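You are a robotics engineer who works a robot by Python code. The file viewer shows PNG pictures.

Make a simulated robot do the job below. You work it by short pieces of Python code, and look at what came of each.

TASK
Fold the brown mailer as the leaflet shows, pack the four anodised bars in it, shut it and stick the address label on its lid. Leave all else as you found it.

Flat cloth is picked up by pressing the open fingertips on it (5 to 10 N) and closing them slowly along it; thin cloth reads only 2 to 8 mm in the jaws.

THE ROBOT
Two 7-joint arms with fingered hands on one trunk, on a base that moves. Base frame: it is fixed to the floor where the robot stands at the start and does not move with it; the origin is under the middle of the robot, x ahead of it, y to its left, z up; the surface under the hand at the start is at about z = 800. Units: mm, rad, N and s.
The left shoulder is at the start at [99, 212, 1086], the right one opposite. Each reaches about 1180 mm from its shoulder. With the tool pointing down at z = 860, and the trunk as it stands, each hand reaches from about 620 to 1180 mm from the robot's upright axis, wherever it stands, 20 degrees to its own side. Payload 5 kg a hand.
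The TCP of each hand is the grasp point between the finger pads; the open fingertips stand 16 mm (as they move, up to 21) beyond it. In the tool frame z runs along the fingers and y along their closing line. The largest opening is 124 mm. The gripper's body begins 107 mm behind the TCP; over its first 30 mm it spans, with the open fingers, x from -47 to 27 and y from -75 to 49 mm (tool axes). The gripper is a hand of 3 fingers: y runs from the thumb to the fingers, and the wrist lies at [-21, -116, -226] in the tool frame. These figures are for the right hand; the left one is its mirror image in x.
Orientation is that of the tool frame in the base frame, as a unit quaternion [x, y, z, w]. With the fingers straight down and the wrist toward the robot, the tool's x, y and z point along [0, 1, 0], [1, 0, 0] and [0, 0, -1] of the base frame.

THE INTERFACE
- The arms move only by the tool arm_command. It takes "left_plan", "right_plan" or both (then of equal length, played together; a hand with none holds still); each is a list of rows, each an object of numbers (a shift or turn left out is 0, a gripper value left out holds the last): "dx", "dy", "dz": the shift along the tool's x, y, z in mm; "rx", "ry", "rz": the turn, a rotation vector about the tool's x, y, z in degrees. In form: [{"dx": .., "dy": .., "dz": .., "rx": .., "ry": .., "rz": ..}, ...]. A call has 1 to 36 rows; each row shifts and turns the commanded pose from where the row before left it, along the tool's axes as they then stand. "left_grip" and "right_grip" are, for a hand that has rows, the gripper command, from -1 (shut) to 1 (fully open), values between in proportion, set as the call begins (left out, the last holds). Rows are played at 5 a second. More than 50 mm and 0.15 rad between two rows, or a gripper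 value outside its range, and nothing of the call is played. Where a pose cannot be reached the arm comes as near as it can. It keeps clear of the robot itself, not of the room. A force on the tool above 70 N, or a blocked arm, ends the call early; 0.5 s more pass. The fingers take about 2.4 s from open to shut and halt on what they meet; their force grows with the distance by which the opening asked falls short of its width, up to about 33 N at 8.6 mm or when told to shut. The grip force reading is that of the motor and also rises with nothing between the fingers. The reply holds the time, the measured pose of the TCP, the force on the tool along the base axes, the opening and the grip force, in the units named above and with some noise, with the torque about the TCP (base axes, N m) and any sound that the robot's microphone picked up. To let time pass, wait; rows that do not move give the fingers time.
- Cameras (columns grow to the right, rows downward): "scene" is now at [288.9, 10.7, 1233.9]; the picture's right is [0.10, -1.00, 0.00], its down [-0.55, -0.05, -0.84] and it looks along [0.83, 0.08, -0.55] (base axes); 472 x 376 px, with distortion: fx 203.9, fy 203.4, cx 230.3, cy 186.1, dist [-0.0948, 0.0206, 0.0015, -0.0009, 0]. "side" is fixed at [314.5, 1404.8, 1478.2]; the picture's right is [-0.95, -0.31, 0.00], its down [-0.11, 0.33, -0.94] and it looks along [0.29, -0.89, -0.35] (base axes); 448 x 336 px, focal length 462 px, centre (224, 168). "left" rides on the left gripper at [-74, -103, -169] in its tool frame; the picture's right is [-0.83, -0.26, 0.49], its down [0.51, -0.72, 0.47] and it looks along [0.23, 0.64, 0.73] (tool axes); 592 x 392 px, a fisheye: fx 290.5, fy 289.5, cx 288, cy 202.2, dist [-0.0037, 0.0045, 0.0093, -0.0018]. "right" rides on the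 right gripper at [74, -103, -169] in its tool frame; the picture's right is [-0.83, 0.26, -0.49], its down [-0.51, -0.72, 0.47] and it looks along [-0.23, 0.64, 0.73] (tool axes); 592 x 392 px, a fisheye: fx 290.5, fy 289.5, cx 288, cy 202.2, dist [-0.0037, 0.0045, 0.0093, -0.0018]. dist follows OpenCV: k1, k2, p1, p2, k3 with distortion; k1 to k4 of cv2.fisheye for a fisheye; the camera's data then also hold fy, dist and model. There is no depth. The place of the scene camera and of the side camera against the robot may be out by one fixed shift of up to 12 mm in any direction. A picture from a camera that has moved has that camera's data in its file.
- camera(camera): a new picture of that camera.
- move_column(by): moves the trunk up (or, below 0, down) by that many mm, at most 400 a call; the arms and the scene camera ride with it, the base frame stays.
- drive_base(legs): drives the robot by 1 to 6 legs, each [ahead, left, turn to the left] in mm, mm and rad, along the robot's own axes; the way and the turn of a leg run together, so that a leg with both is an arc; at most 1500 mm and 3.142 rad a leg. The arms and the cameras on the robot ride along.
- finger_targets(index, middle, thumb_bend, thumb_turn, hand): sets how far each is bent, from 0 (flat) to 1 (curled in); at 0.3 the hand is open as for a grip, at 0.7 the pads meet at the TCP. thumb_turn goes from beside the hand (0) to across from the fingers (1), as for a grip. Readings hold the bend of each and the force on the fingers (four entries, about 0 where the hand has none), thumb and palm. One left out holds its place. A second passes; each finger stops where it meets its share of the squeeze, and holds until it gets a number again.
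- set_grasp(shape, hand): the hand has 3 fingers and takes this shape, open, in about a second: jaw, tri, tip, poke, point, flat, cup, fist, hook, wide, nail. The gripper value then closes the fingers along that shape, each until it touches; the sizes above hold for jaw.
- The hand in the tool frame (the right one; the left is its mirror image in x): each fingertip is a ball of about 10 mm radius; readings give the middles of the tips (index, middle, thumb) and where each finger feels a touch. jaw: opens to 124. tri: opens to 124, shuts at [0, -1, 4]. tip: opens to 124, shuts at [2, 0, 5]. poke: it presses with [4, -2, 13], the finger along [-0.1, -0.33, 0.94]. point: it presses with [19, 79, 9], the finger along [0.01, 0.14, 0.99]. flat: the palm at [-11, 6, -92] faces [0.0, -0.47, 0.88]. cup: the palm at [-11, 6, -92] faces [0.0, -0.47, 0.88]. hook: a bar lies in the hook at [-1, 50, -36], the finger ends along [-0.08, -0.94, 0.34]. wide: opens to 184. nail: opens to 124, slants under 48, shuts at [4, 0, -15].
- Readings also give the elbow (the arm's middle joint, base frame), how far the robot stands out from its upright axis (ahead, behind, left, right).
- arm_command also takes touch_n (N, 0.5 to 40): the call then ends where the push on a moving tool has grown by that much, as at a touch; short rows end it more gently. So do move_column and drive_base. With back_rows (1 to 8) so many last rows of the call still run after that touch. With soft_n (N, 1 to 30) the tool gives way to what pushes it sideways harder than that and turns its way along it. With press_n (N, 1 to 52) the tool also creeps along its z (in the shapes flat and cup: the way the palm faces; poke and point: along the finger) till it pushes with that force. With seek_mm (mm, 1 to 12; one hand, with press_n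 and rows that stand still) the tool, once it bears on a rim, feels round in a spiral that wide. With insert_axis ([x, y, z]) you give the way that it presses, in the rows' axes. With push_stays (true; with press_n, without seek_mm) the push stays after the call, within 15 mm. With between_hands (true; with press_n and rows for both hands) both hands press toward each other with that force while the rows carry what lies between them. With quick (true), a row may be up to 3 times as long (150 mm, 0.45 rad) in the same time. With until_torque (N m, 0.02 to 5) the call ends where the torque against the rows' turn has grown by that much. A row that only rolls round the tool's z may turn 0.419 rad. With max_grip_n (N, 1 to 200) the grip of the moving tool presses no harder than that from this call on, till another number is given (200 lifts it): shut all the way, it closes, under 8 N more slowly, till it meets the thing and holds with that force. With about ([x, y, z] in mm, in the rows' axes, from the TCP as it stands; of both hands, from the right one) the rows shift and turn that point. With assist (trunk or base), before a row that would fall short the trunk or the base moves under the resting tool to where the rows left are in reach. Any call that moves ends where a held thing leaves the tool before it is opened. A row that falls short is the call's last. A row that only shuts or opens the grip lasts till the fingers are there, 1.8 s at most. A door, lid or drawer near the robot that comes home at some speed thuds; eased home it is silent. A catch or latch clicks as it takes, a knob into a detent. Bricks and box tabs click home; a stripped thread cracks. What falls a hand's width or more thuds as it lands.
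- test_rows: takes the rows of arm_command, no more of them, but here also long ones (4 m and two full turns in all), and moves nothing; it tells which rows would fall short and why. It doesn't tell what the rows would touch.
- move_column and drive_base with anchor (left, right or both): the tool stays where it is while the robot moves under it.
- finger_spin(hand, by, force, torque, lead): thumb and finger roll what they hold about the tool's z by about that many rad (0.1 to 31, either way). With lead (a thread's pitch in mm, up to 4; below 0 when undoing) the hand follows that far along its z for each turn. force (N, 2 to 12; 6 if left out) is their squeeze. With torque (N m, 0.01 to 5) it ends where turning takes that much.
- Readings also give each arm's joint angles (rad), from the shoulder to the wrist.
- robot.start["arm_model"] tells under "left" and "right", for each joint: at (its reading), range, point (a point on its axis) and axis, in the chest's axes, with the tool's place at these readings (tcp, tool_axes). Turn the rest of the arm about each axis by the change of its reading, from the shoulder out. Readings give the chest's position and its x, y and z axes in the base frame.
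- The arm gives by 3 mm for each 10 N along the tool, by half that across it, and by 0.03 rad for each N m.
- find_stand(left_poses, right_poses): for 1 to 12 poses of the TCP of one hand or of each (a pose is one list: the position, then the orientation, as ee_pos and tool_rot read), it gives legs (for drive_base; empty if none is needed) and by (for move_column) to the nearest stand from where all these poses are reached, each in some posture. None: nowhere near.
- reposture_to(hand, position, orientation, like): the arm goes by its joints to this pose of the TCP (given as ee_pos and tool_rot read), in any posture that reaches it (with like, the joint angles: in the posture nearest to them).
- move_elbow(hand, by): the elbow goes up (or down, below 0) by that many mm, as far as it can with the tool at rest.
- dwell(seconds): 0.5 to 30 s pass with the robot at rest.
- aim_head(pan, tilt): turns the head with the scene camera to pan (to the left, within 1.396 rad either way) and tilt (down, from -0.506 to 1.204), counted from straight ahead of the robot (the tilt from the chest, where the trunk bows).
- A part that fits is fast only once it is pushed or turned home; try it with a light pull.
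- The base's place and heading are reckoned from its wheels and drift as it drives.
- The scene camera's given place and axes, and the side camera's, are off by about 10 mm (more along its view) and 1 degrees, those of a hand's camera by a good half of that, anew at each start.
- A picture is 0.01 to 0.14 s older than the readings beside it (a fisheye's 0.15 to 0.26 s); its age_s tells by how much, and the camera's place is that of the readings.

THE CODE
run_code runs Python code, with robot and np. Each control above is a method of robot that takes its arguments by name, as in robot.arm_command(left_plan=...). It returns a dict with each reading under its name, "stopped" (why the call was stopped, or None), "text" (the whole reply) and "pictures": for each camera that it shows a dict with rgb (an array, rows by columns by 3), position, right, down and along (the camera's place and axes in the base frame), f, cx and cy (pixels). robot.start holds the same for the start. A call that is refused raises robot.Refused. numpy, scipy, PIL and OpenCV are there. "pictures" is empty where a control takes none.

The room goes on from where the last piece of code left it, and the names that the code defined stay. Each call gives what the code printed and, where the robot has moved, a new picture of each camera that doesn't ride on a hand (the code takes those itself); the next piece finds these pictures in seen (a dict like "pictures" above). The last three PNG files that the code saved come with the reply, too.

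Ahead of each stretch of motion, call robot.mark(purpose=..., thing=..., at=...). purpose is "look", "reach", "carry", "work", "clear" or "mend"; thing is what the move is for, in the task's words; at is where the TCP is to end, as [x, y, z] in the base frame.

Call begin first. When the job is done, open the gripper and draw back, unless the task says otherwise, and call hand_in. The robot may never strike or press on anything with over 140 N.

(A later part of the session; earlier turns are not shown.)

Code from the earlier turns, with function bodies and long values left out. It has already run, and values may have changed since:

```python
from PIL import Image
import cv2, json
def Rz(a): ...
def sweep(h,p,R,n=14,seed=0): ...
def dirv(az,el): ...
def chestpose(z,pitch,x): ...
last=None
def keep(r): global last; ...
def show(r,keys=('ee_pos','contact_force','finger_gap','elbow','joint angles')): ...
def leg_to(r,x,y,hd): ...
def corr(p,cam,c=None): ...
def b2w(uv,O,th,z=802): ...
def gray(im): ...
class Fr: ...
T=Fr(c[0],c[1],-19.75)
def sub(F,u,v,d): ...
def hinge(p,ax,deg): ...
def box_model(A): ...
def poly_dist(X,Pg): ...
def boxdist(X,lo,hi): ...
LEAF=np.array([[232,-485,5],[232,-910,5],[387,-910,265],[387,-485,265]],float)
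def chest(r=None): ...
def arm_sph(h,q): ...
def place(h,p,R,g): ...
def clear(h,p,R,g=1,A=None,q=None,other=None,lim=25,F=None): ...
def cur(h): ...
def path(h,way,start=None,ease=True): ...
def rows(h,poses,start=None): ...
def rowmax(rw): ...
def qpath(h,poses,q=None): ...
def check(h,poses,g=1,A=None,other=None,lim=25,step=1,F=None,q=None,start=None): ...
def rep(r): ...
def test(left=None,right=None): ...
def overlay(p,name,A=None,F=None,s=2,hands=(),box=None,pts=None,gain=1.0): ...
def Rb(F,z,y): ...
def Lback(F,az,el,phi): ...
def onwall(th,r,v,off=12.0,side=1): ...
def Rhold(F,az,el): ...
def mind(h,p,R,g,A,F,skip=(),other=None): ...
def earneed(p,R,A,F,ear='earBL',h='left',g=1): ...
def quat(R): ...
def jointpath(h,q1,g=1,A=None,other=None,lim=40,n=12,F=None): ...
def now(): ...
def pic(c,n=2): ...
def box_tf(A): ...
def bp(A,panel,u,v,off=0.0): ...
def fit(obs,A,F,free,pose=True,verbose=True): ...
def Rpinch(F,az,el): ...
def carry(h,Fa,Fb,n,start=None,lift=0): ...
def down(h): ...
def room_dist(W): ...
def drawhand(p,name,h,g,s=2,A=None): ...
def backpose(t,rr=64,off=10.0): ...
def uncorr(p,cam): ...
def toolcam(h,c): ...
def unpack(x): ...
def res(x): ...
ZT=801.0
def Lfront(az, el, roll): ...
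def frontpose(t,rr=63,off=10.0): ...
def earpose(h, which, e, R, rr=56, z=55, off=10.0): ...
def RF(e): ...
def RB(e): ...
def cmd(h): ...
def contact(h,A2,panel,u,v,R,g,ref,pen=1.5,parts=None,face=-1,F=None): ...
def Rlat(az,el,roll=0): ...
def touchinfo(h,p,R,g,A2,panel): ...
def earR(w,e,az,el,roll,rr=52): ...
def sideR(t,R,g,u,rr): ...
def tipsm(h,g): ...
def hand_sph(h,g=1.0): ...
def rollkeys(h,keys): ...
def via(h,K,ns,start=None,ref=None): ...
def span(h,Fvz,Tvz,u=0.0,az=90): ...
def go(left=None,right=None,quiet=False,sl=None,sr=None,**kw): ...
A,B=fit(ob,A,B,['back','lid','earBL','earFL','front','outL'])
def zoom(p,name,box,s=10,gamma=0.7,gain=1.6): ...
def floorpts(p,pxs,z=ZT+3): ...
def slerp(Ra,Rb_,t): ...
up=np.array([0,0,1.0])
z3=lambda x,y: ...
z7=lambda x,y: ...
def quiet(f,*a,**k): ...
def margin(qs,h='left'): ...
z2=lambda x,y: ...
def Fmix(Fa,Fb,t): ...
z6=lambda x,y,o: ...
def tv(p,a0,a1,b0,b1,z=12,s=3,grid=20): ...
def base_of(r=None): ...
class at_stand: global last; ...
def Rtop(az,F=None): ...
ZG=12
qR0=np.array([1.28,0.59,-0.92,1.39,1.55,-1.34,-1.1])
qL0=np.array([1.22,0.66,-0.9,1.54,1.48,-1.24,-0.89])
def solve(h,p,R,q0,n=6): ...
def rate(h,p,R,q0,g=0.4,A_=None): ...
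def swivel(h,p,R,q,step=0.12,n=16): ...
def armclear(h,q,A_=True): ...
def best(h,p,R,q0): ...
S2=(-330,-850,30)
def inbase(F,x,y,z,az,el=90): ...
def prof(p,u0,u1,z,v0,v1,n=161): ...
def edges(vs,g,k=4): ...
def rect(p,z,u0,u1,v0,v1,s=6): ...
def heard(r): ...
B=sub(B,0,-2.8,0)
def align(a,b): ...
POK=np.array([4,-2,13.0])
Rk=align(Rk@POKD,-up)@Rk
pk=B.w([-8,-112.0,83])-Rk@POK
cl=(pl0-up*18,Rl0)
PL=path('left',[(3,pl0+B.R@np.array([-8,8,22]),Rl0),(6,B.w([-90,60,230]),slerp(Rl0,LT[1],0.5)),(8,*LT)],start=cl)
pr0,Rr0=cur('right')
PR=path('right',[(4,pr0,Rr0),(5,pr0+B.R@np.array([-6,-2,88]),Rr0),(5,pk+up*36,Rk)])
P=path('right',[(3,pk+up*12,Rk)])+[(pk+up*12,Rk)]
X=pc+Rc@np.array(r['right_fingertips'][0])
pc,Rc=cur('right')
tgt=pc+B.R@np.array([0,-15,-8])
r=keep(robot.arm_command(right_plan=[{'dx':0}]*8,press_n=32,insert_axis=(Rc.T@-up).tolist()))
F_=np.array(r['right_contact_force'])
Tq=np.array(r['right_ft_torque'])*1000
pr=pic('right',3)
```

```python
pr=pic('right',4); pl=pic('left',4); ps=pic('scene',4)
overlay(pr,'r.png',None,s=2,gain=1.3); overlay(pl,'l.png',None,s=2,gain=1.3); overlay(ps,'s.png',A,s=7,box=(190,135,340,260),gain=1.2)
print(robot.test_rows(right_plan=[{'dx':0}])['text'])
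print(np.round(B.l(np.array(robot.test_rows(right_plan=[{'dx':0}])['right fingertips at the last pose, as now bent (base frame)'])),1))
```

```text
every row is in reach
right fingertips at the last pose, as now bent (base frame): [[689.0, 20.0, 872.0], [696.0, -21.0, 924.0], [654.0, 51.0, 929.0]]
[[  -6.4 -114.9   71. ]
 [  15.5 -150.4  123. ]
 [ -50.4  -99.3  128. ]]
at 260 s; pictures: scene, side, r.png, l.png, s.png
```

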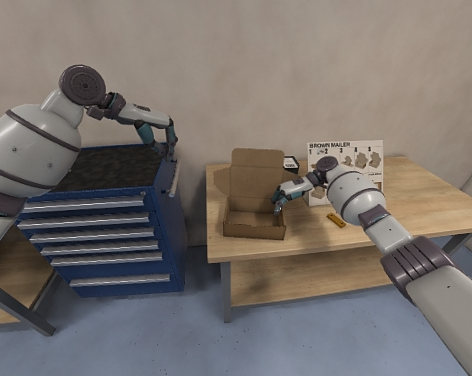

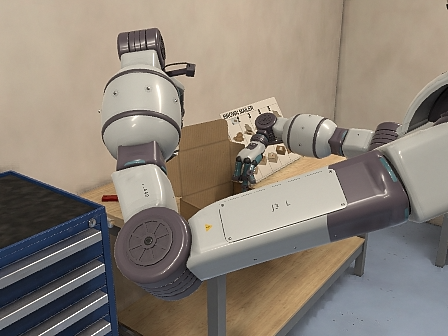

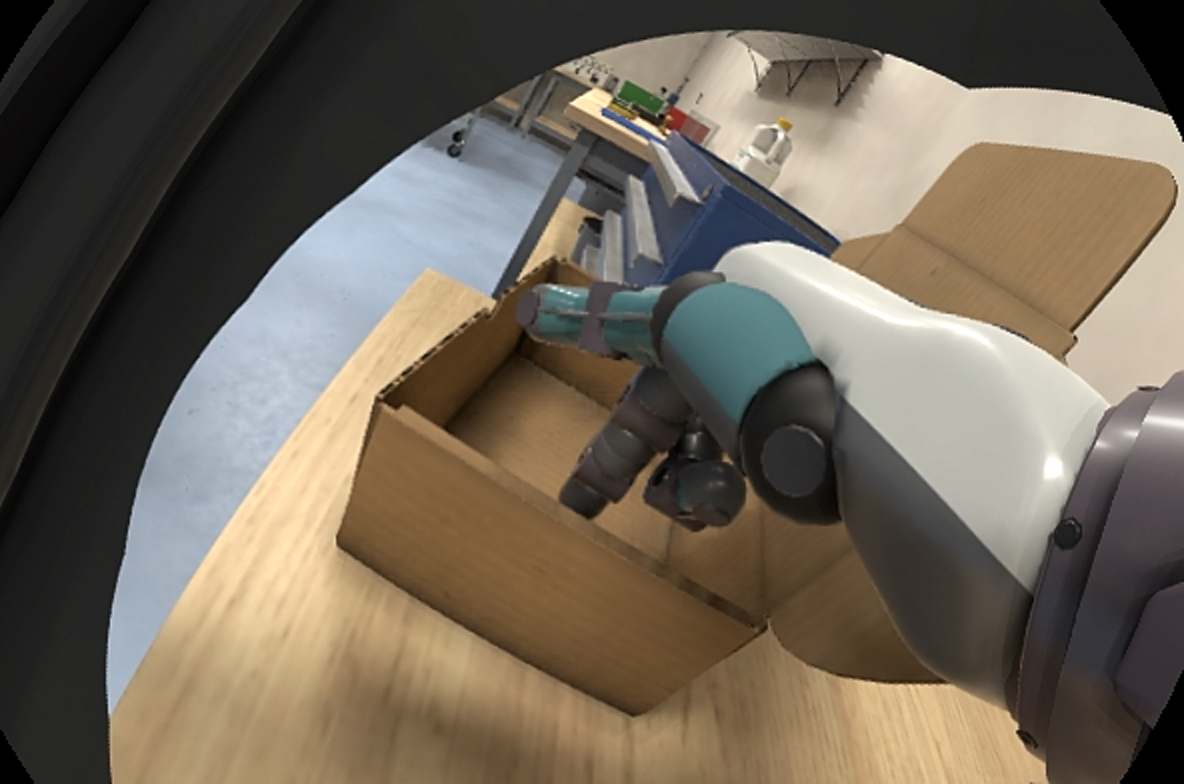

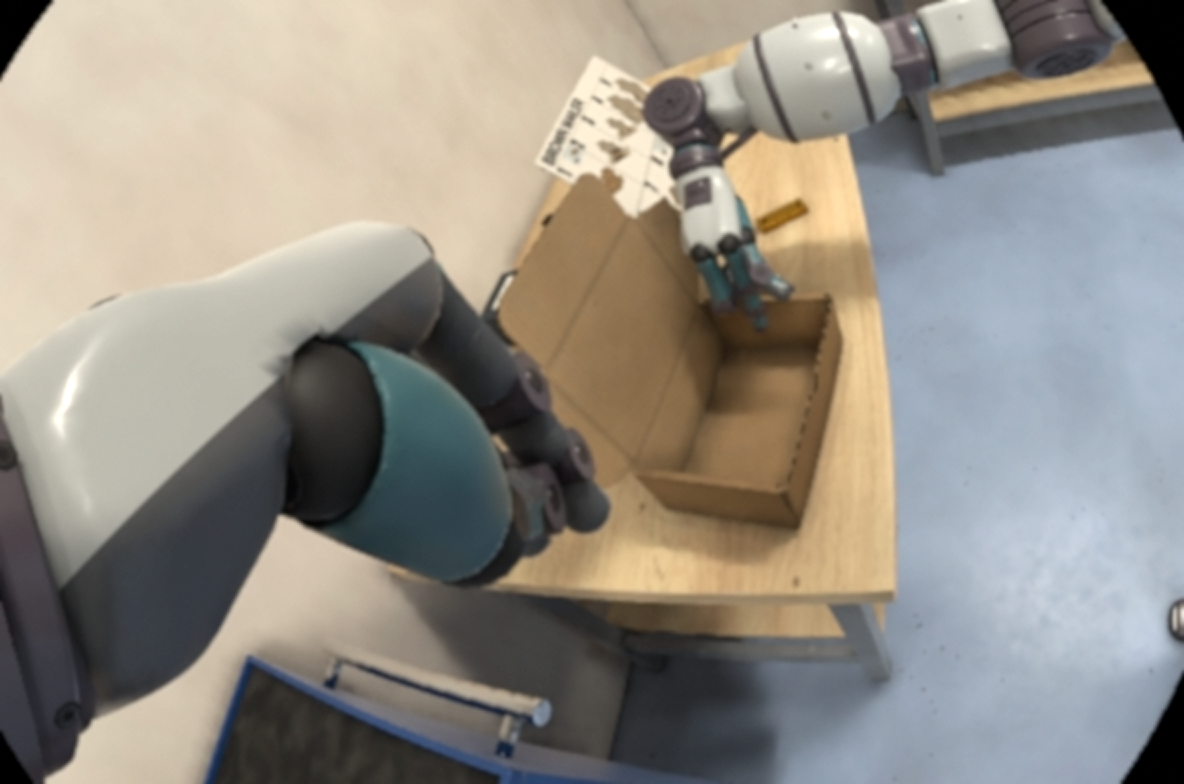

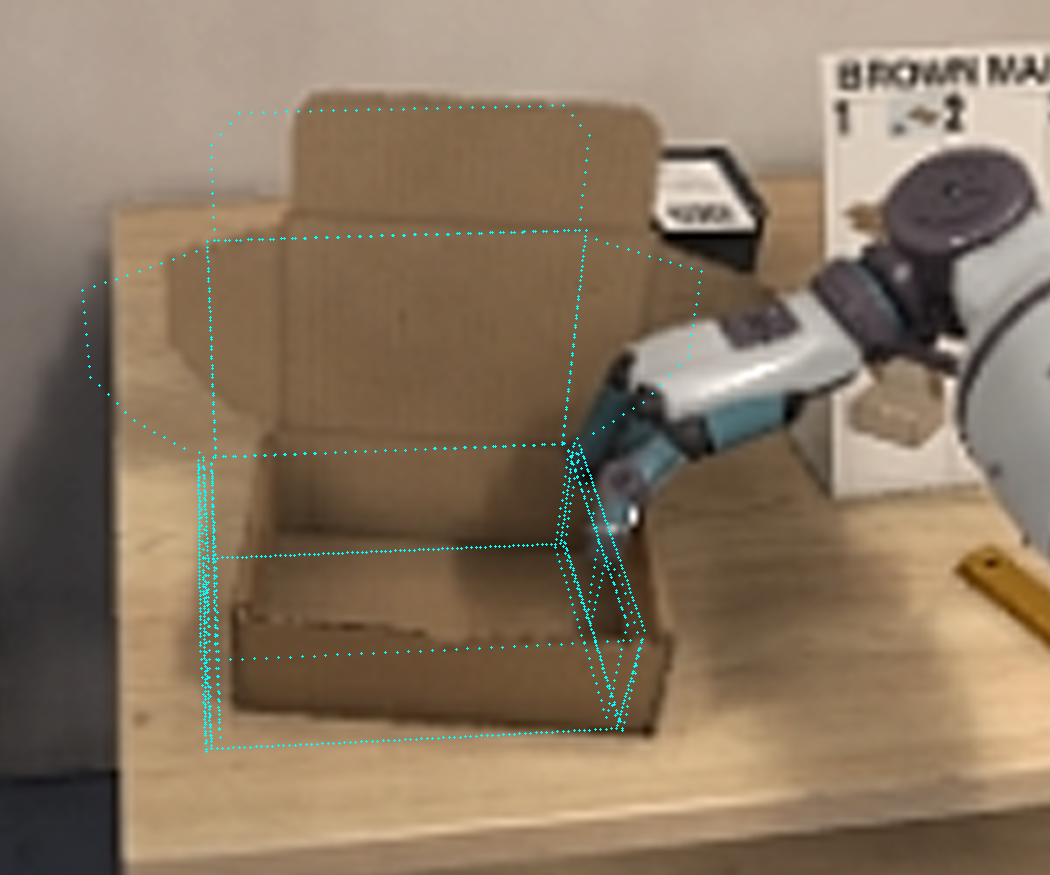

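```python
z7=lambda x,y:(190+x/7-.5,135+y/7-.5)
obs=[(pr,'floor',-79,-120,z2(336,543)),(pr,'floor',79,-120,z2(634,716)),(pr,'front',-159,-116.5,z2(378,398)),(pr,'front',-159,116,z2(556,255)),(pr,'lid',307,106,z2(905,224)),(pr,'lid',307,-106,z2(1074,335)),
(pl,'floor',-79,120,z2(797,527)),(pl,'front',-159,-116.5,z2(831,296)),(pl,'floor',-79,-120,z2(842,343)),(pl,'back',159,114,z2(638,470)),
(ps,'floor',-79,-120,z7(655,735)),(ps,'floor',-79,120,z7(235,707)),(ps,'front',-159,-116.5,z7(670,637)),(ps,'front',-159,116.5,z7(234,613)),(ps,'lid',307,108,z7(286,212)),(ps,'lid',307,-108,z7(655,228))]
A2,B2=fit(obs,A,B,['front','back','lid'])
B=B2; A.update(A2)
for u0 in (-73,-60,-45): print('R strip',edges(*prof(pr,u0,u0+8,83,-130,-98)),'foot',edges(*prof(pr,u0,u0+8,0.5,-130,-105),2))
print(np.round(B.l(pr['position'])),np.round(B.l(np.array([689.0, 20.0, 872.0]))))
zoom(pr,'r.png',(160,180,300,290),7,1.0,1.6); zoom(pl,'l.png',(340,130,440,270),7,1.0,1.8)
```

```text
Fr(736.5,95.6,-30.71) in T [ 148.3 -193.9] -11.0 {'front': np.float64(86.3), 'back': np.float64(90.6), 'lid': np.float64(-6.8)} res [1.6 3.  0.4 0.9 4.5 4.2 1.8 1.5 1.1 2.5 0.8 0.7 1.1 0.5 1.2 1.3]
R strip [(-120.6, 11.4), (-114.6, 2.5), (-112.0, -37.2), (-110.0, 4.3)] foot [(-119.5, -45.9), (-117.7, 9.5)]
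R strip [(-120.0, 10.6), (-114.4, 3.0), (-112.0, -43.7), (-109.8, 4.0)] foot [(-119.7, -41.8), (-117.7, 8.5)]
R strip [(-120.0, 10.8), (-114.8, 1.8), (-112.0, -20.7), (-110.0, 3.5)] foot [(-119.7, -39.7), (-117.8, 8.4)]
[ -30. -268.  210.] [ -2. -89.  71.]
at 260 s; pictures: r.png, l.png
```

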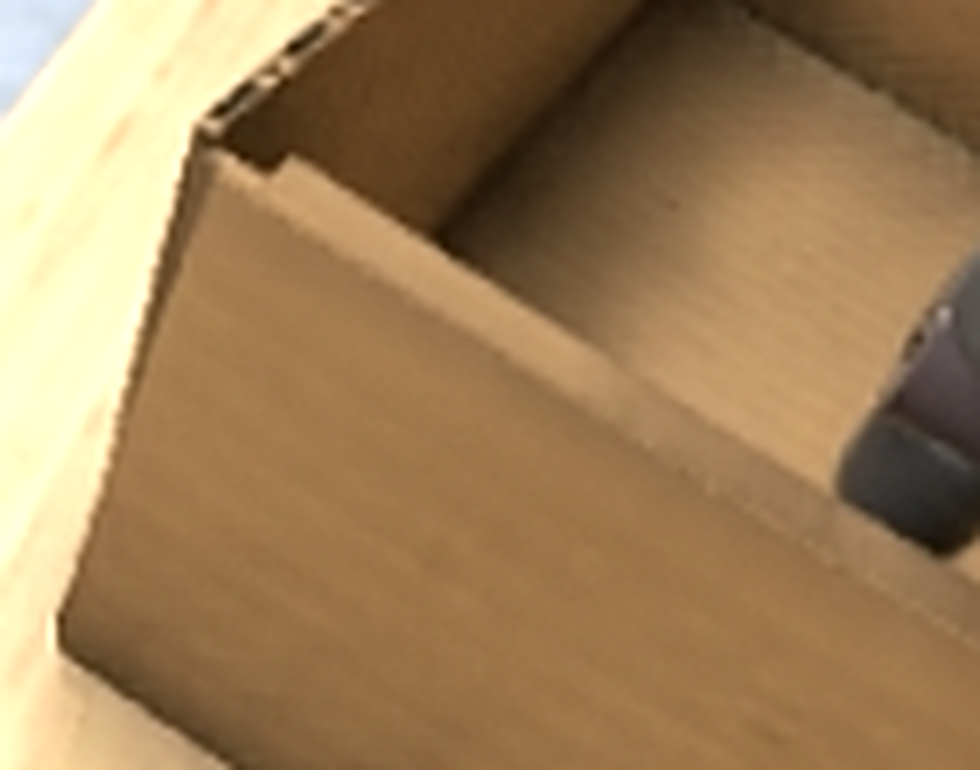

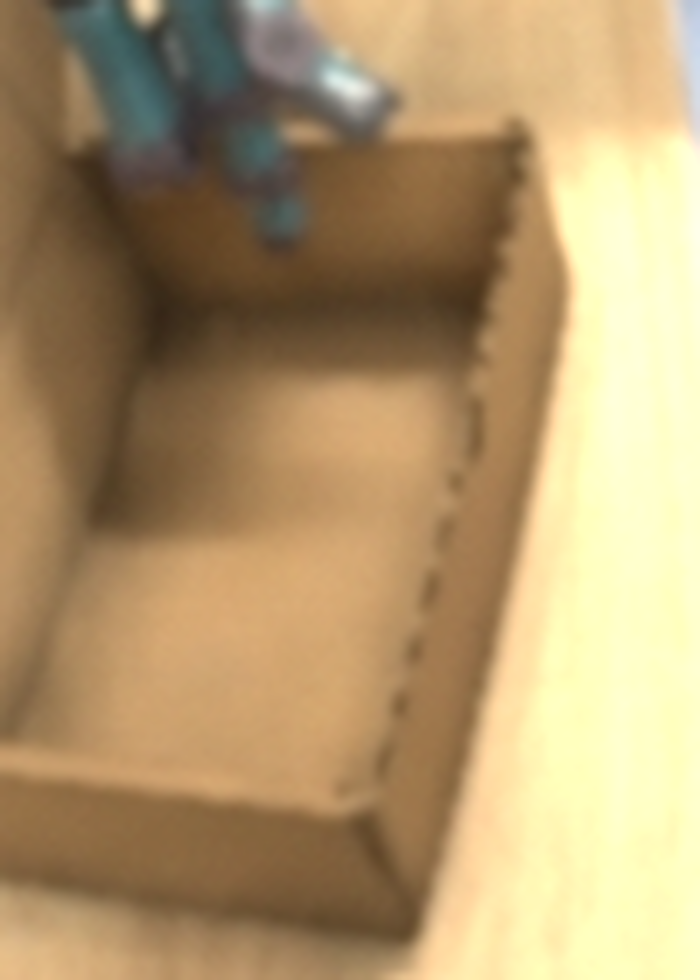

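```python
A.update(back=89,lid=-5); PG=box_model(A)
pc,Rc=cur('right'); c0=(pc-up*18,Rc)
F0=base_of(); RT=inbase(F0,630,-230,345,46,86)
PR=path('right',[(3,c0[0]+up*60,Rc),(10,*RT)],start=c0)
qRT=check('right',PR,0.2,A,start=c0,lim=15); qLT=np.array(last['left_joint angles'])
for S1 in [(-320,-300,-16),(-320,-260,-18),(-320,-340,-14),(-340,-260,-22)]:
    with at_stand(*S1):
        print(S1,'blue',best('left',T.w([632,-350,ZG]),Rtop(-68),qL0)[1],'| red',best('left',T.w([561,-78,ZG]),Rtop(-50),qL0)[1],'|',rate('right',B.w([-10,-25,ZG+3]),Rtop(90,B),qR0),rate('left',B.w([-10,30,ZG+3]),Rtop(-90,B),qL0),'gold',rate('right',T.w([127,-566,ZG]),Rtop(112),qR0))
S1=(-320,-290,-17)
for h,q,pose in [('left',qLT,(740,200,365,-55,80)),('right',qRT,(630,-230,345,46,86))]:
    for Sa,Sb in (((-680,-20,-5.3),S2),(S2,S1)):
        w=(999,)
        for t in np.linspace(0,1,13):
            with at_stand(*(np.array(Sa)+(np.array(Sb)-np.array(Sa))*t)) as F:
                for x in clear(h,*inbase(F,*pose),0.5,A,q,None,200):
                    d=float(x.split(':')[-1])
                    if d<w[0]: w=(d,x,round(t,2))
        print(h,w)
F2=sub(T,*S2); print(leg_to(last,F2.x,F2.y,np.radians(F2.deg)))
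sd=robot.camera(camera='side')['pictures']['side']; Image.fromarray(cv2.resize(sd['rgb'],None,fx=2,fy=2,interpolation=cv2.INTER_CUBIC)).save('a.png')
Image.fromarray(cv2.resize(ps['rgb'],None,fx=2,fy=2,interpolation=cv2.INTER_CUBIC)).save('b.png')
```

```text
right 13 rows, max (np.float64(41.1), np.float64(0.13))
   0 ['earFR:thb_tip:2', 'earBR:thb_tip:-9', 'outR:thb_tip:-9', 'stripR:thb:-3', 'inR:thb_tip:-5']  
   1 ['earFR:thb_tip:14', 'earBR:thb_tip:11', 'outR:thb_tip:-3', 'stripR:thb_tip:-3', 'inR:thb_tip:-1']  
   q end [ 1.33  1.06 -0.58  2.1   1.45 -1.35  0.06] elbow [-463. -657.  354.]
(-320, -300, -16) blue nat -13dustL best 92wall dz191 el0.9 | red nat 32cart best 119cart dz225 el1.4 | m0.48 el2.0  m0.26 el2.3  gold m0.53 el1.9 
(-320, -260, -18) blue nat -6dustL best 92wall dz158 el0.9 | red nat 23cart best 116cart dz230 el1.4 | m0.46 el2.1  m0.24 el2.3  gold m0.49 el1.9 
(-320, -340, -14) blue nat -19dustL best 87tuck dz188 el0.9 | red nat 42cart best 123cart dz221 el1.3 | m0.50 el2.0  m0.29 el2.2  gold m0.54 el2.0 
(-340, -260, -22) blue nat -6dustL best 92wall dz182 el0.9 | red nat 30cart best 116cart dz211 el1.4 | m0.54 el2.0  m0.26 el2.3  gold m0.44 el1.8 
left (47.0, 'tuck:idx_tip:47', np.float64(0.83))
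left (30.0, 'tuck:thb_tip:30', np.float64(0.17))
right (70.0, 'leaflet:mid_tip:70', np.float64(1.0))
right (65.0, 'leaflet:mid_tip:65', np.float64(0.17))
[167.07130193940617, -899.8519442653148, 0.6168962483294188]
at 260 s; pictures: a.png, b.png
```

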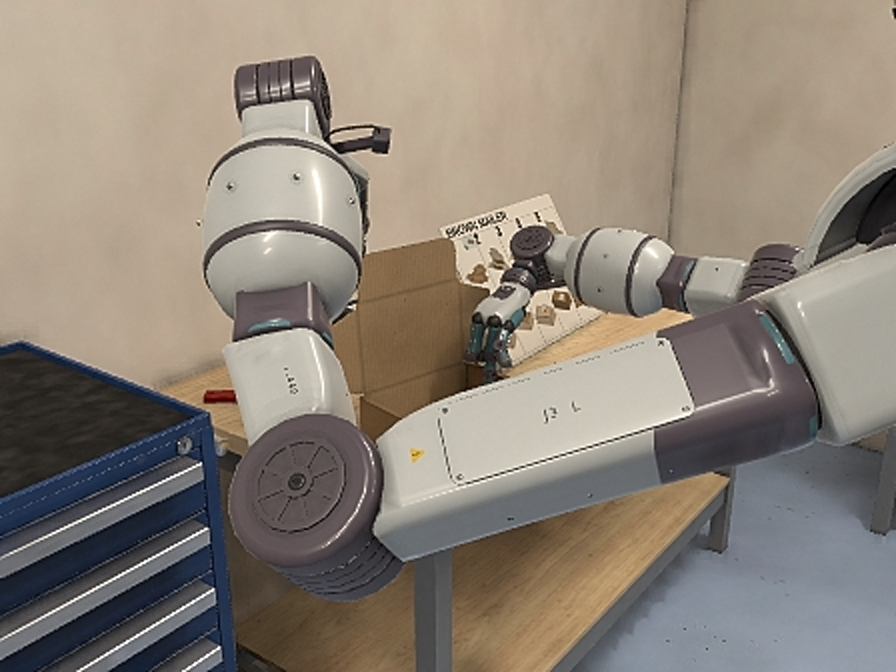

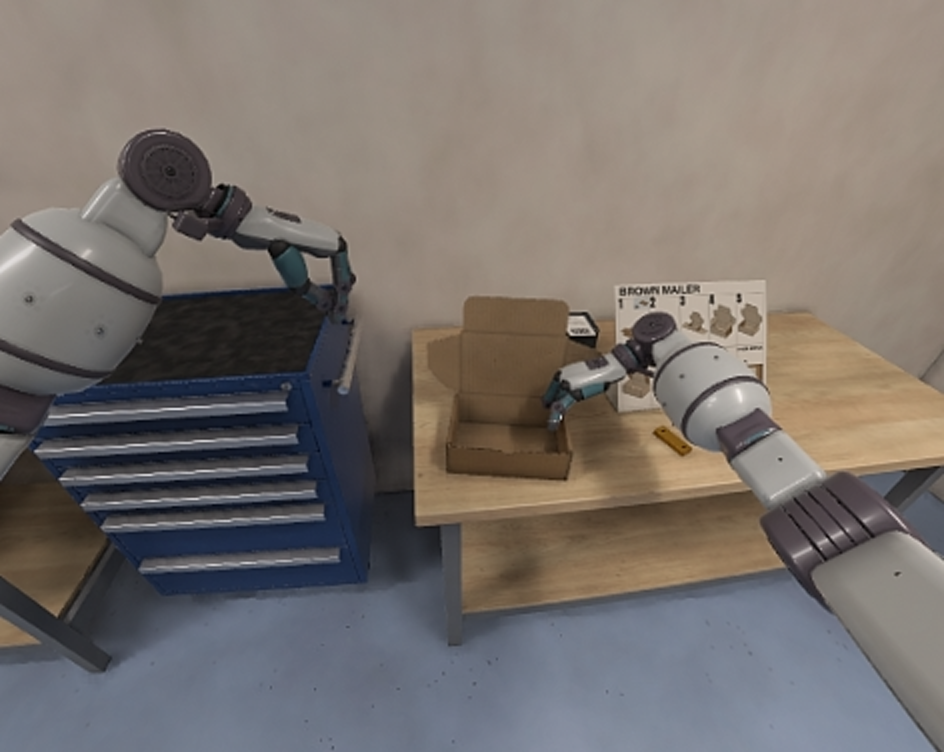

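```python
robot.mark(purpose='clear',thing='mailer',at=RT[0].tolist())
r=go(right=PR,sr=c0); print(heard(r))
r=keep(robot.set_grasp(shape='jaw',hand='right'))
robot.mark(purpose='reach',thing='black bar',at=inbase(F2,630,-230,345,46,86)[0].tolist())
r=keep(robot.drive_base(legs=[leg_to(last,F2.x,F2.y,np.radians(F2.deg))])); rep(r)
Fb=base_of(); print(np.round(T.l(Fb.o)[:2]),Fb.deg-T.deg,r['chest position'])
pr=pic('right',4); pl=pic('left',4); ps=pic('scene',4)
overlay(pr,'r.png',A,s=2,gain=1.3); overlay(pl,'l.png',A,s=2,gain=1.3); overlay(ps,'s.png',A,s=2,gain=1.1)
```

```text
t 262.8 stopped: None
  left tcp(B) [-119.1  272.6  369.3] tips [[-124, 265, 366], [-102, 280, 365], [-111, 266, 374]] F [-0.8  0.2  0.3] ff [0.1, 0.1, 0.0, 0.0, 0.1, 0.0] gap 0.0 q [1.42, 0.74, -0.54, 1.78, 1.4, -1.47, -0.2]
  right tcp(B) [-194.5 -149.3  346.7] tips [[-189, -138, 341], [-189, -162, 402], [-209, -85, 384]] F [0.2 0.3 0. ] ff [0.1, 0.0, 0.0, 0.0, 0.0, 0.0] gap 0.0 q [1.33, 1.03, -0.57, 2.11, 1.43, -1.39, 0.08]
  > right joints allow a turn about the tool's z of: [2.967, -3.142]
[]
t 272.8 stopped: None
  left tcp(B) [ 104.7 -102.2  369.8] tips [[104, -112, 367], [114, -87, 365], [116, -104, 375]] F [ 0.9 -0.3  0.1] ff [0.0, 0.0, 0.0, 0.0, 0.0, 0.0] gap 0.0 q [1.42, 0.74, -0.54, 1.78, 1.4, -1.47, -0.2]
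  right tcp(B) [ 285.9 -491.1  346.6] tips [[283, -421, 346], [305, -421, 345], [232, -442, 391]] F [-0.7  0.2  0.5] ff [0.0, 0.0, 0.0, 0.0, 0.0, 0.1] gap 53.7 q [1.33, 1.03, -0.57, 2.11, 1.43, -1.39, 0.08]
[-328. -847.] 29.719465635276322 [112.5, -348.8, 1290.9]
at 276 s; pictures: scene, side, r.png, l.png, s.png
```

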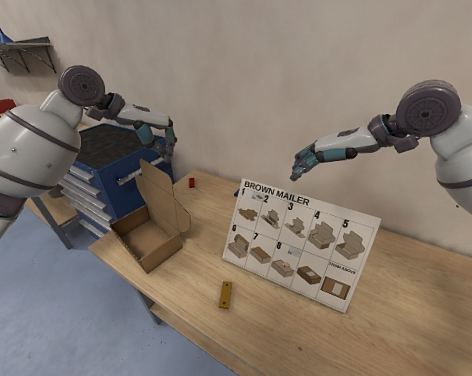

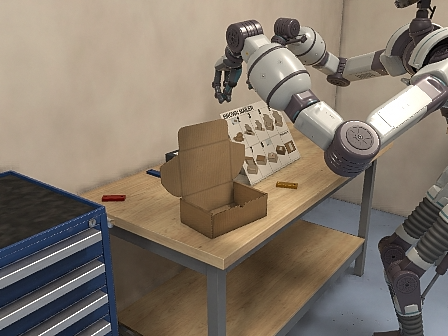

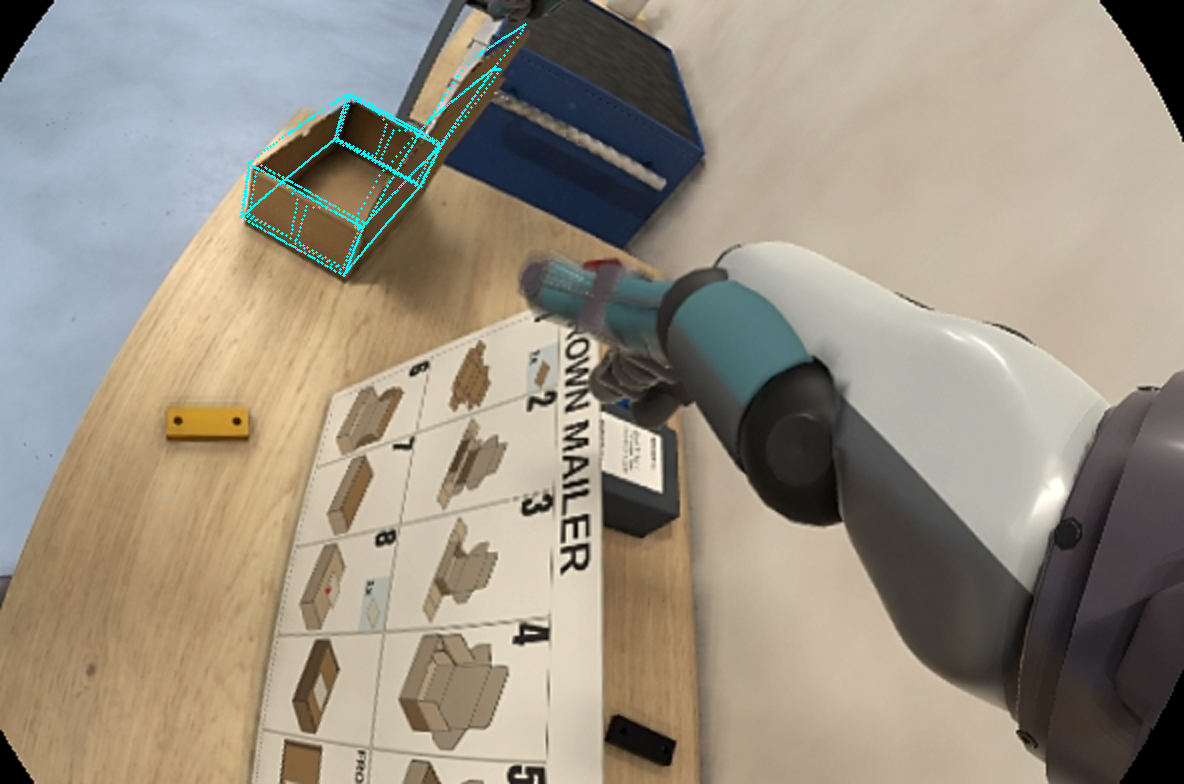

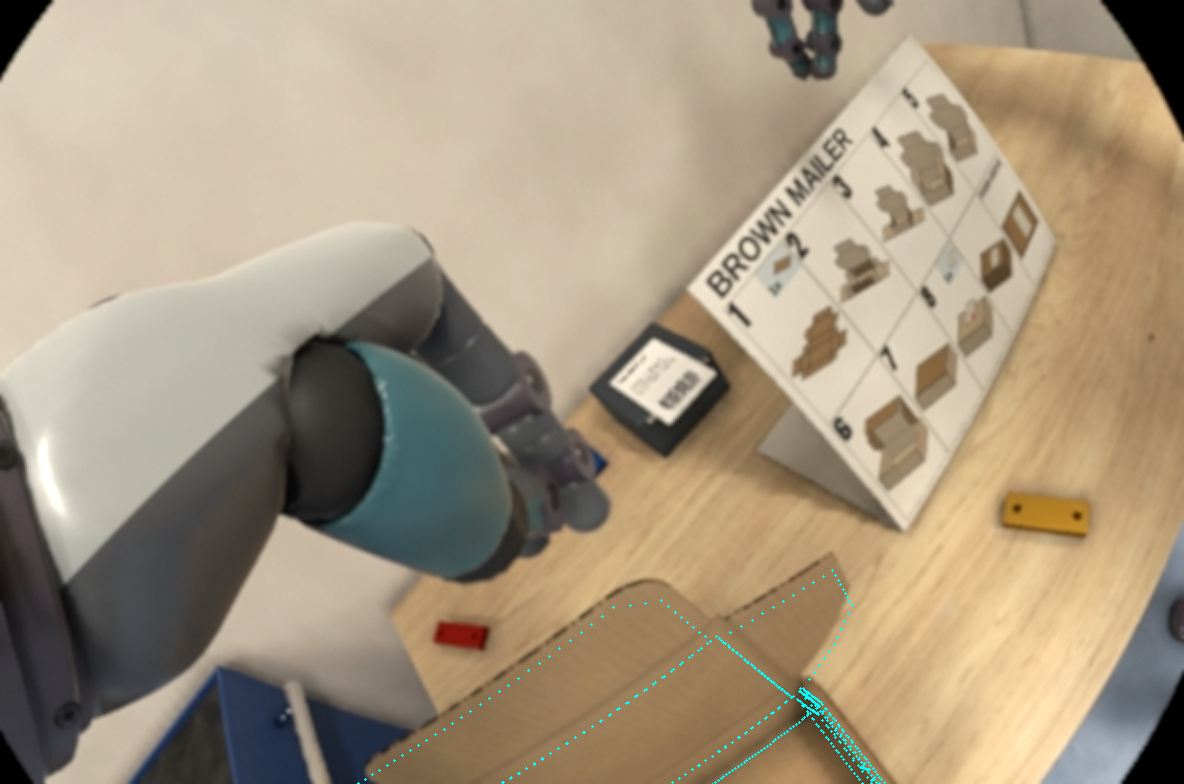

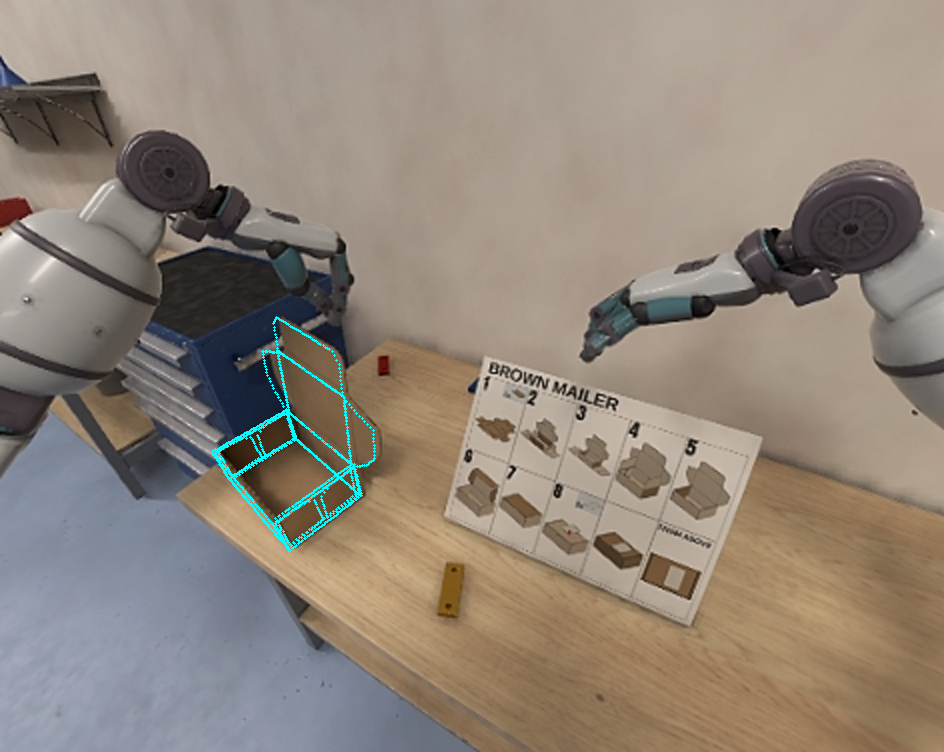

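```python
P5={'left':pl,'right':pr,'scene':ps}
print(last['right_bend'],last['right_shape'],last['right_fingertips'])
t=robot.test_rows(right_plan=[{'dx':0}]); pc,Rc=cur('right'); print((np.array(t['right fingertips at the last pose, as now bent (base frame)'])-pc)@Rc)
pr=pic('right',6); P5['right']=pr
a=tv(pr,550,680,-830,-700); b=tv(pr,70,200,-640,-510); c=tv(pl,70,200,-640,-510)
Image.fromarray(np.clip(np.hstack([a,b,c])*1.3,0,255).astype(np.uint8)).save('a.png')
overlay(pr,'r.png',None,s=2,gain=1.2,pts=T.w(LEAF)); overlay(ps,'s.png',None,s=3,box=(200,150,420,330),gain=1.1,pts=T.w(LEAF))
print(LEAF)
```

```text
[0.3, 0.3, 0.0, 0.0] jaw [[7.2, 69.4, 4.0], [-14.8, 71.2, 5.6], [56.7, 48.6, -42.7]]
[[  6.78216268  69.71097852   3.36923484]
 [-15.66968899  70.3572205    4.59264308]
 [ 55.59450265  48.70130588 -45.26150772]]
[[ 232. -485.    5.]
 [ 232. -910.    5.]
 [ 387. -910.  265.]
 [ 387. -485.  265.]]
at 279 s; pictures: scene, side, a.png, r.png, s.png
```

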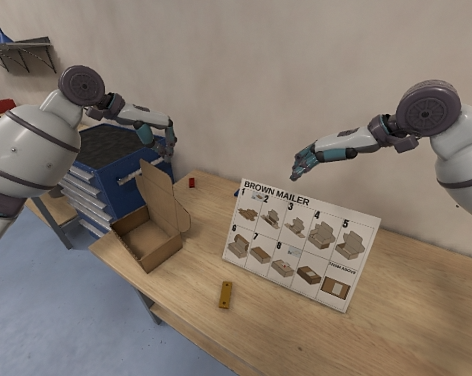

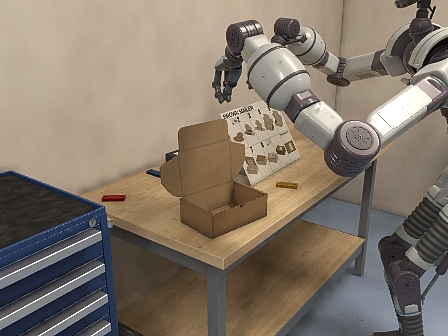

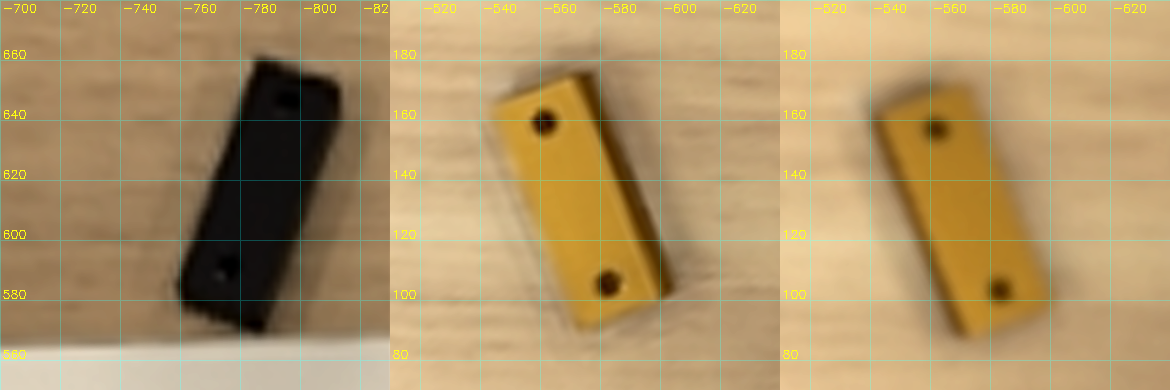

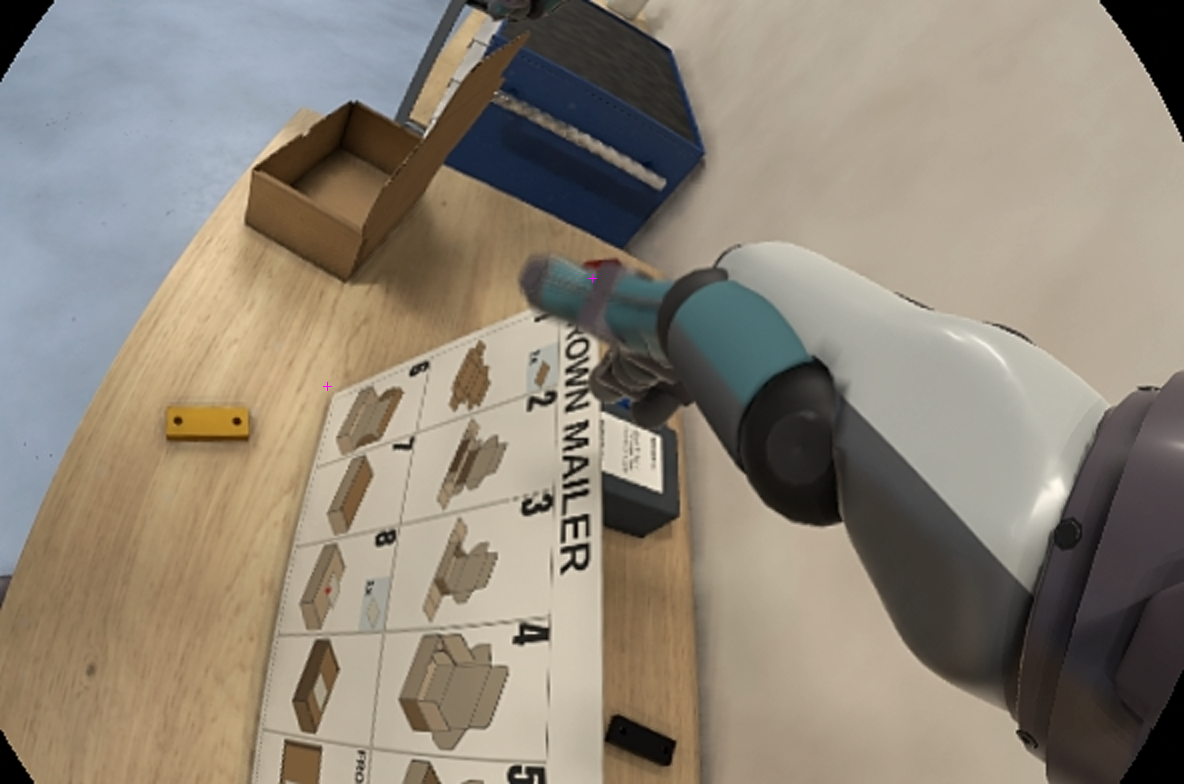

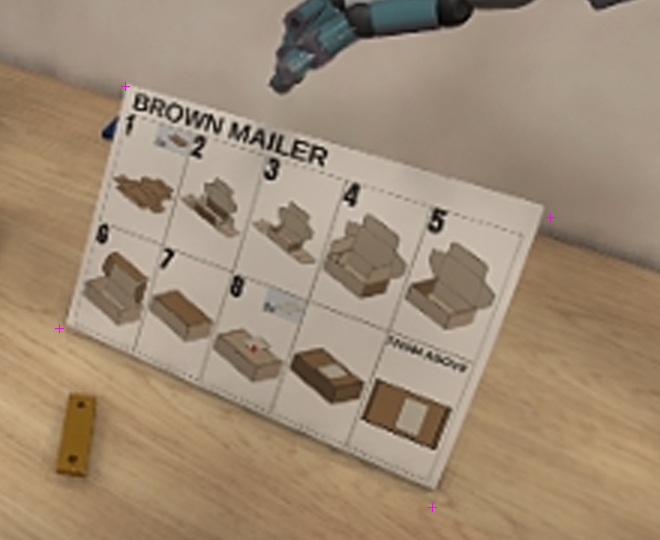

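```python
robot.mark(purpose='mend',thing='right hand (thumb back across)',at=cur('right')[0].tolist())
r=keep(robot.set_grasp(shape='jaw',hand='right')); rep(r); print(r['right_bend'],r['right_shape'],r['right_fingertips'],r['right_gripper_force'])
pr=pic('right',2); overlay(pr,'r.png',None,s=2,gain=1.2)
```

```text
t 280.4 stopped: None
  left tcp(B) [ 104.7 -102.3  369.8] tips [[104, -112, 367], [114, -87, 367], [116, -104, 375]] F [-0.9 -0.1  0.1] ff [0.0, 0.0, 0.0, 0.0, 0.2, 0.0] gap 0.0 q [1.42, 0.74, -0.54, 1.78, 1.4, -1.47, -0.2]
  right tcp(B) [ 286.1 -491.1  346.5] tips [[283, -421, 346], [305, -421, 345], [233, -443, 391]] F [-0.7  0.3 -0.5] ff [0.0, 0.0, 0.0, 0.1, 0.1, 0.1] gap 53.7 q [1.33, 1.03, -0.57, 2.11, 1.43, -1.39, 0.08]
[0.3, 0.3, 0.0, 0.0] jaw [[7.2, 69.4, 4.0], [-14.8, 71.2, 5.6], [55.2, 47.4, -42.2]] 0.1
at 281 s; pictures: scene, side, r.png
```

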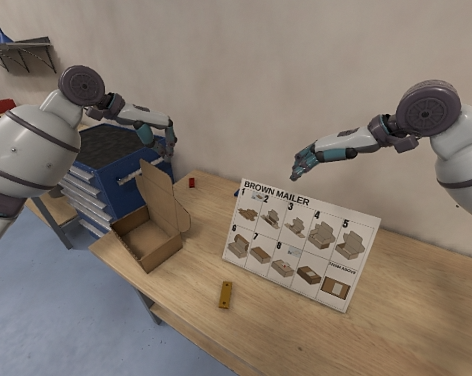

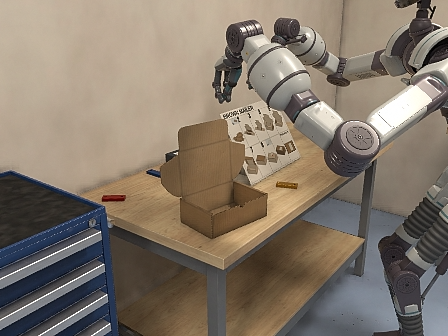

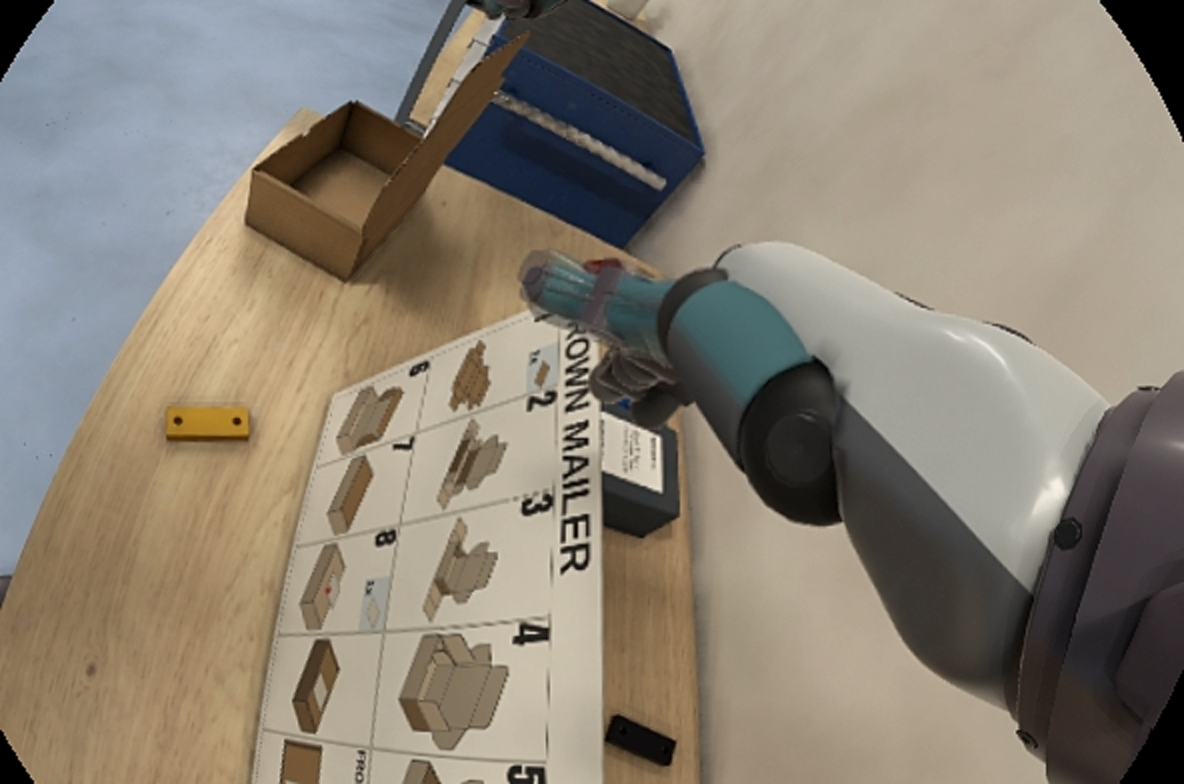

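```python
r=keep(robot.finger_targets(thumb_bend=0.3,thumb_turn=1.0,hand='right')); rep(r); print(r['right_bend'],r['right_shape'],r['right_fingertips'],r['right_gripper_force'])
pr=pic('right',1); overlay(pr,'r.png',None,s=2,gain=1.2)
```

```text
t 284.4 stopped: None
  left tcp(B) [ 104.7 -102.3  369.8] tips [[104, -111, 367], [113, -88, 367], [116, -104, 375]] F [-0.1 -0.5 -0.7] ff [0.1, 0.0, 0.0, 0.0, 0.0, 0.0] gap 0.0 q [1.42, 0.74, -0.54, 1.78, 1.4, -1.47, -0.2]
  right tcp(B) [ 286.1 -491.1  346.6] tips [[283, -421, 346], [305, -421, 345], [207, -477, 368]] F [-0.4  0.   0.7] ff [0.1, 0.1, 0.1, 0.1, 0.0, 0.0] gap 81.3 q [1.33, 1.03, -0.57, 2.11, 1.43, -1.39, 0.08]
  > left_mean force: [-0.05, 0.19, 0.01]
  > right_mean force: [-0.24, -0.03, 0.01]
[0.3, 0.3, 0.32, 0.39] fingers [[7.2, 69.4, 4.0], [-14.8, 71.2, 5.6], [79.2, 11.1, -21.6]] 0.0
at 285 s; pictures: scene, side, r.png
```

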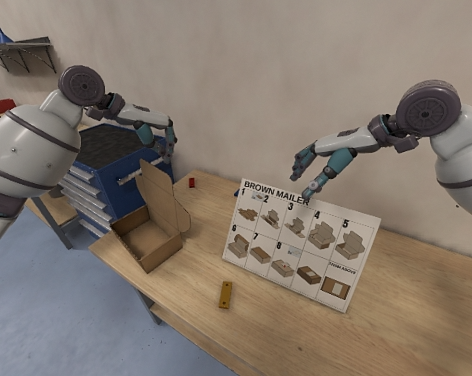

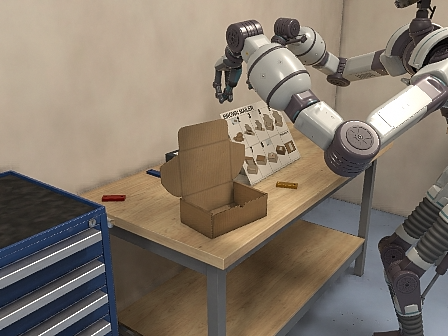

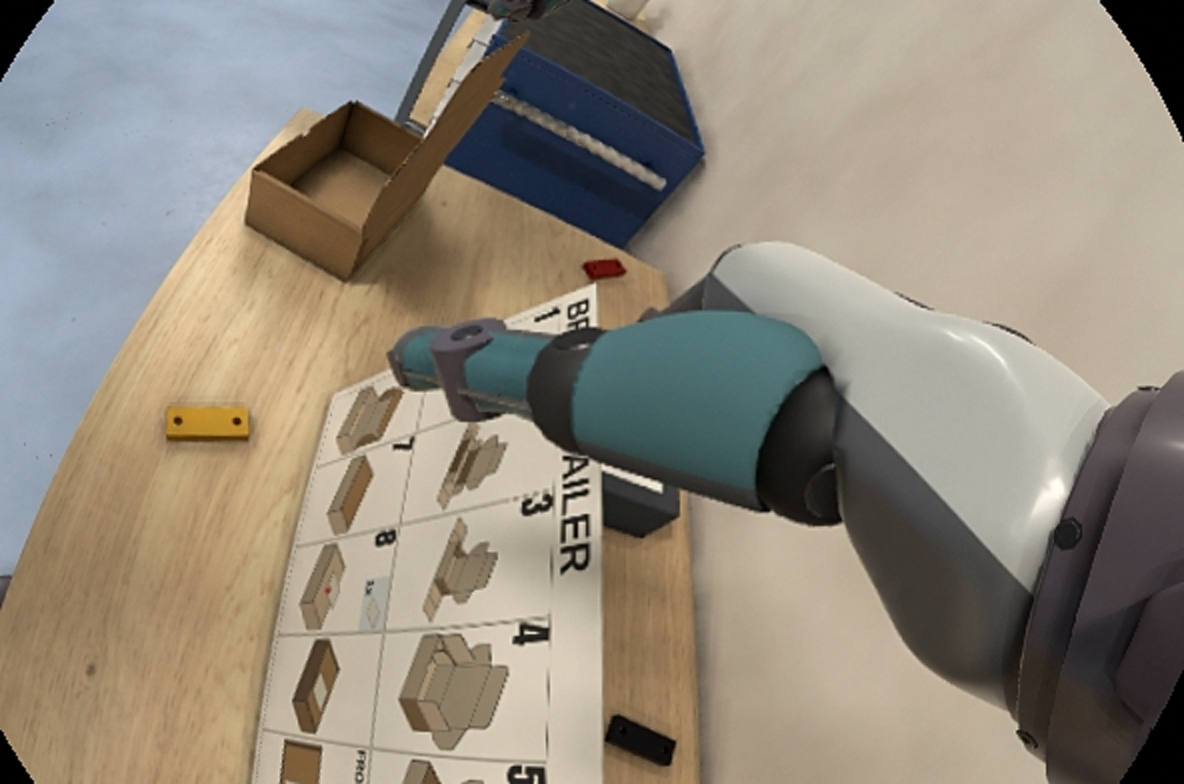

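```python
t=robot.test_rows(right_plan=[{'dx':0}]); pc,Rc=cur('right'); print((np.array(t['right fingertips at the last pose, as now bent (base frame)'])-pc)@Rc)
r=keep(robot.set_grasp(shape='jaw',hand='right')); rep(r); print(r['right_bend'],r['right_shape'],r['right_fingertips'],r['right_gripper_force'])
pr=pic('right',1); overlay(pr,'r.png',None,s=2,gain=1.2)
t=robot.test_rows(right_plan=[{'dx':0}]); pc,Rc=cur('right'); print((np.array(t['right fingertips at the last pose, as now bent (base frame)'])-pc)@Rc)
```

```text
[[  6.92102415  69.73776268   3.36955207]
 [-15.53082752  70.38400466   4.5929603 ]
 [ 78.70416229 -44.61611127 -12.51668696]]
t 287.9 stopped: None
  left tcp(B) [ 104.7 -102.2  369.8] tips [[105, -113, 366], [113, -86, 366], [115, -103, 375]] F [ 0.9 -0.  -0.3] ff [0.0, 0.0, 0.0, 0.0, 0.0, 0.0] gap 0.0 q [1.42, 0.74, -0.54, 1.78, 1.4, -1.47, -0.2]
  right tcp(B) [ 286.1 -491.1  346.5] tips [[283, -421, 346], [305, -421, 345], [281, -564, 340]] F [-0.4  1.2 -0.2] ff [0.0, 0.1, 0.0, 0.0, 0.0, 0.0] gap 123.3 q [1.33, 1.03, -0.57, 2.11, 1.43, -1.39, 0.08]
[0.3, 0.3, 0.29, 0.97] jaw [[7.2, 69.4, 4.0], [-14.8, 71.2, 5.6], [0.4, -73.0, 2.5]] 0.0
[[  6.92019521  69.74324284   3.26970578]
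 [-15.53165646  70.38948483   4.49311401]
 [ -0.95976329 -72.32694227   1.54669833]]
at 289 s; pictures: scene, side, r.png
```

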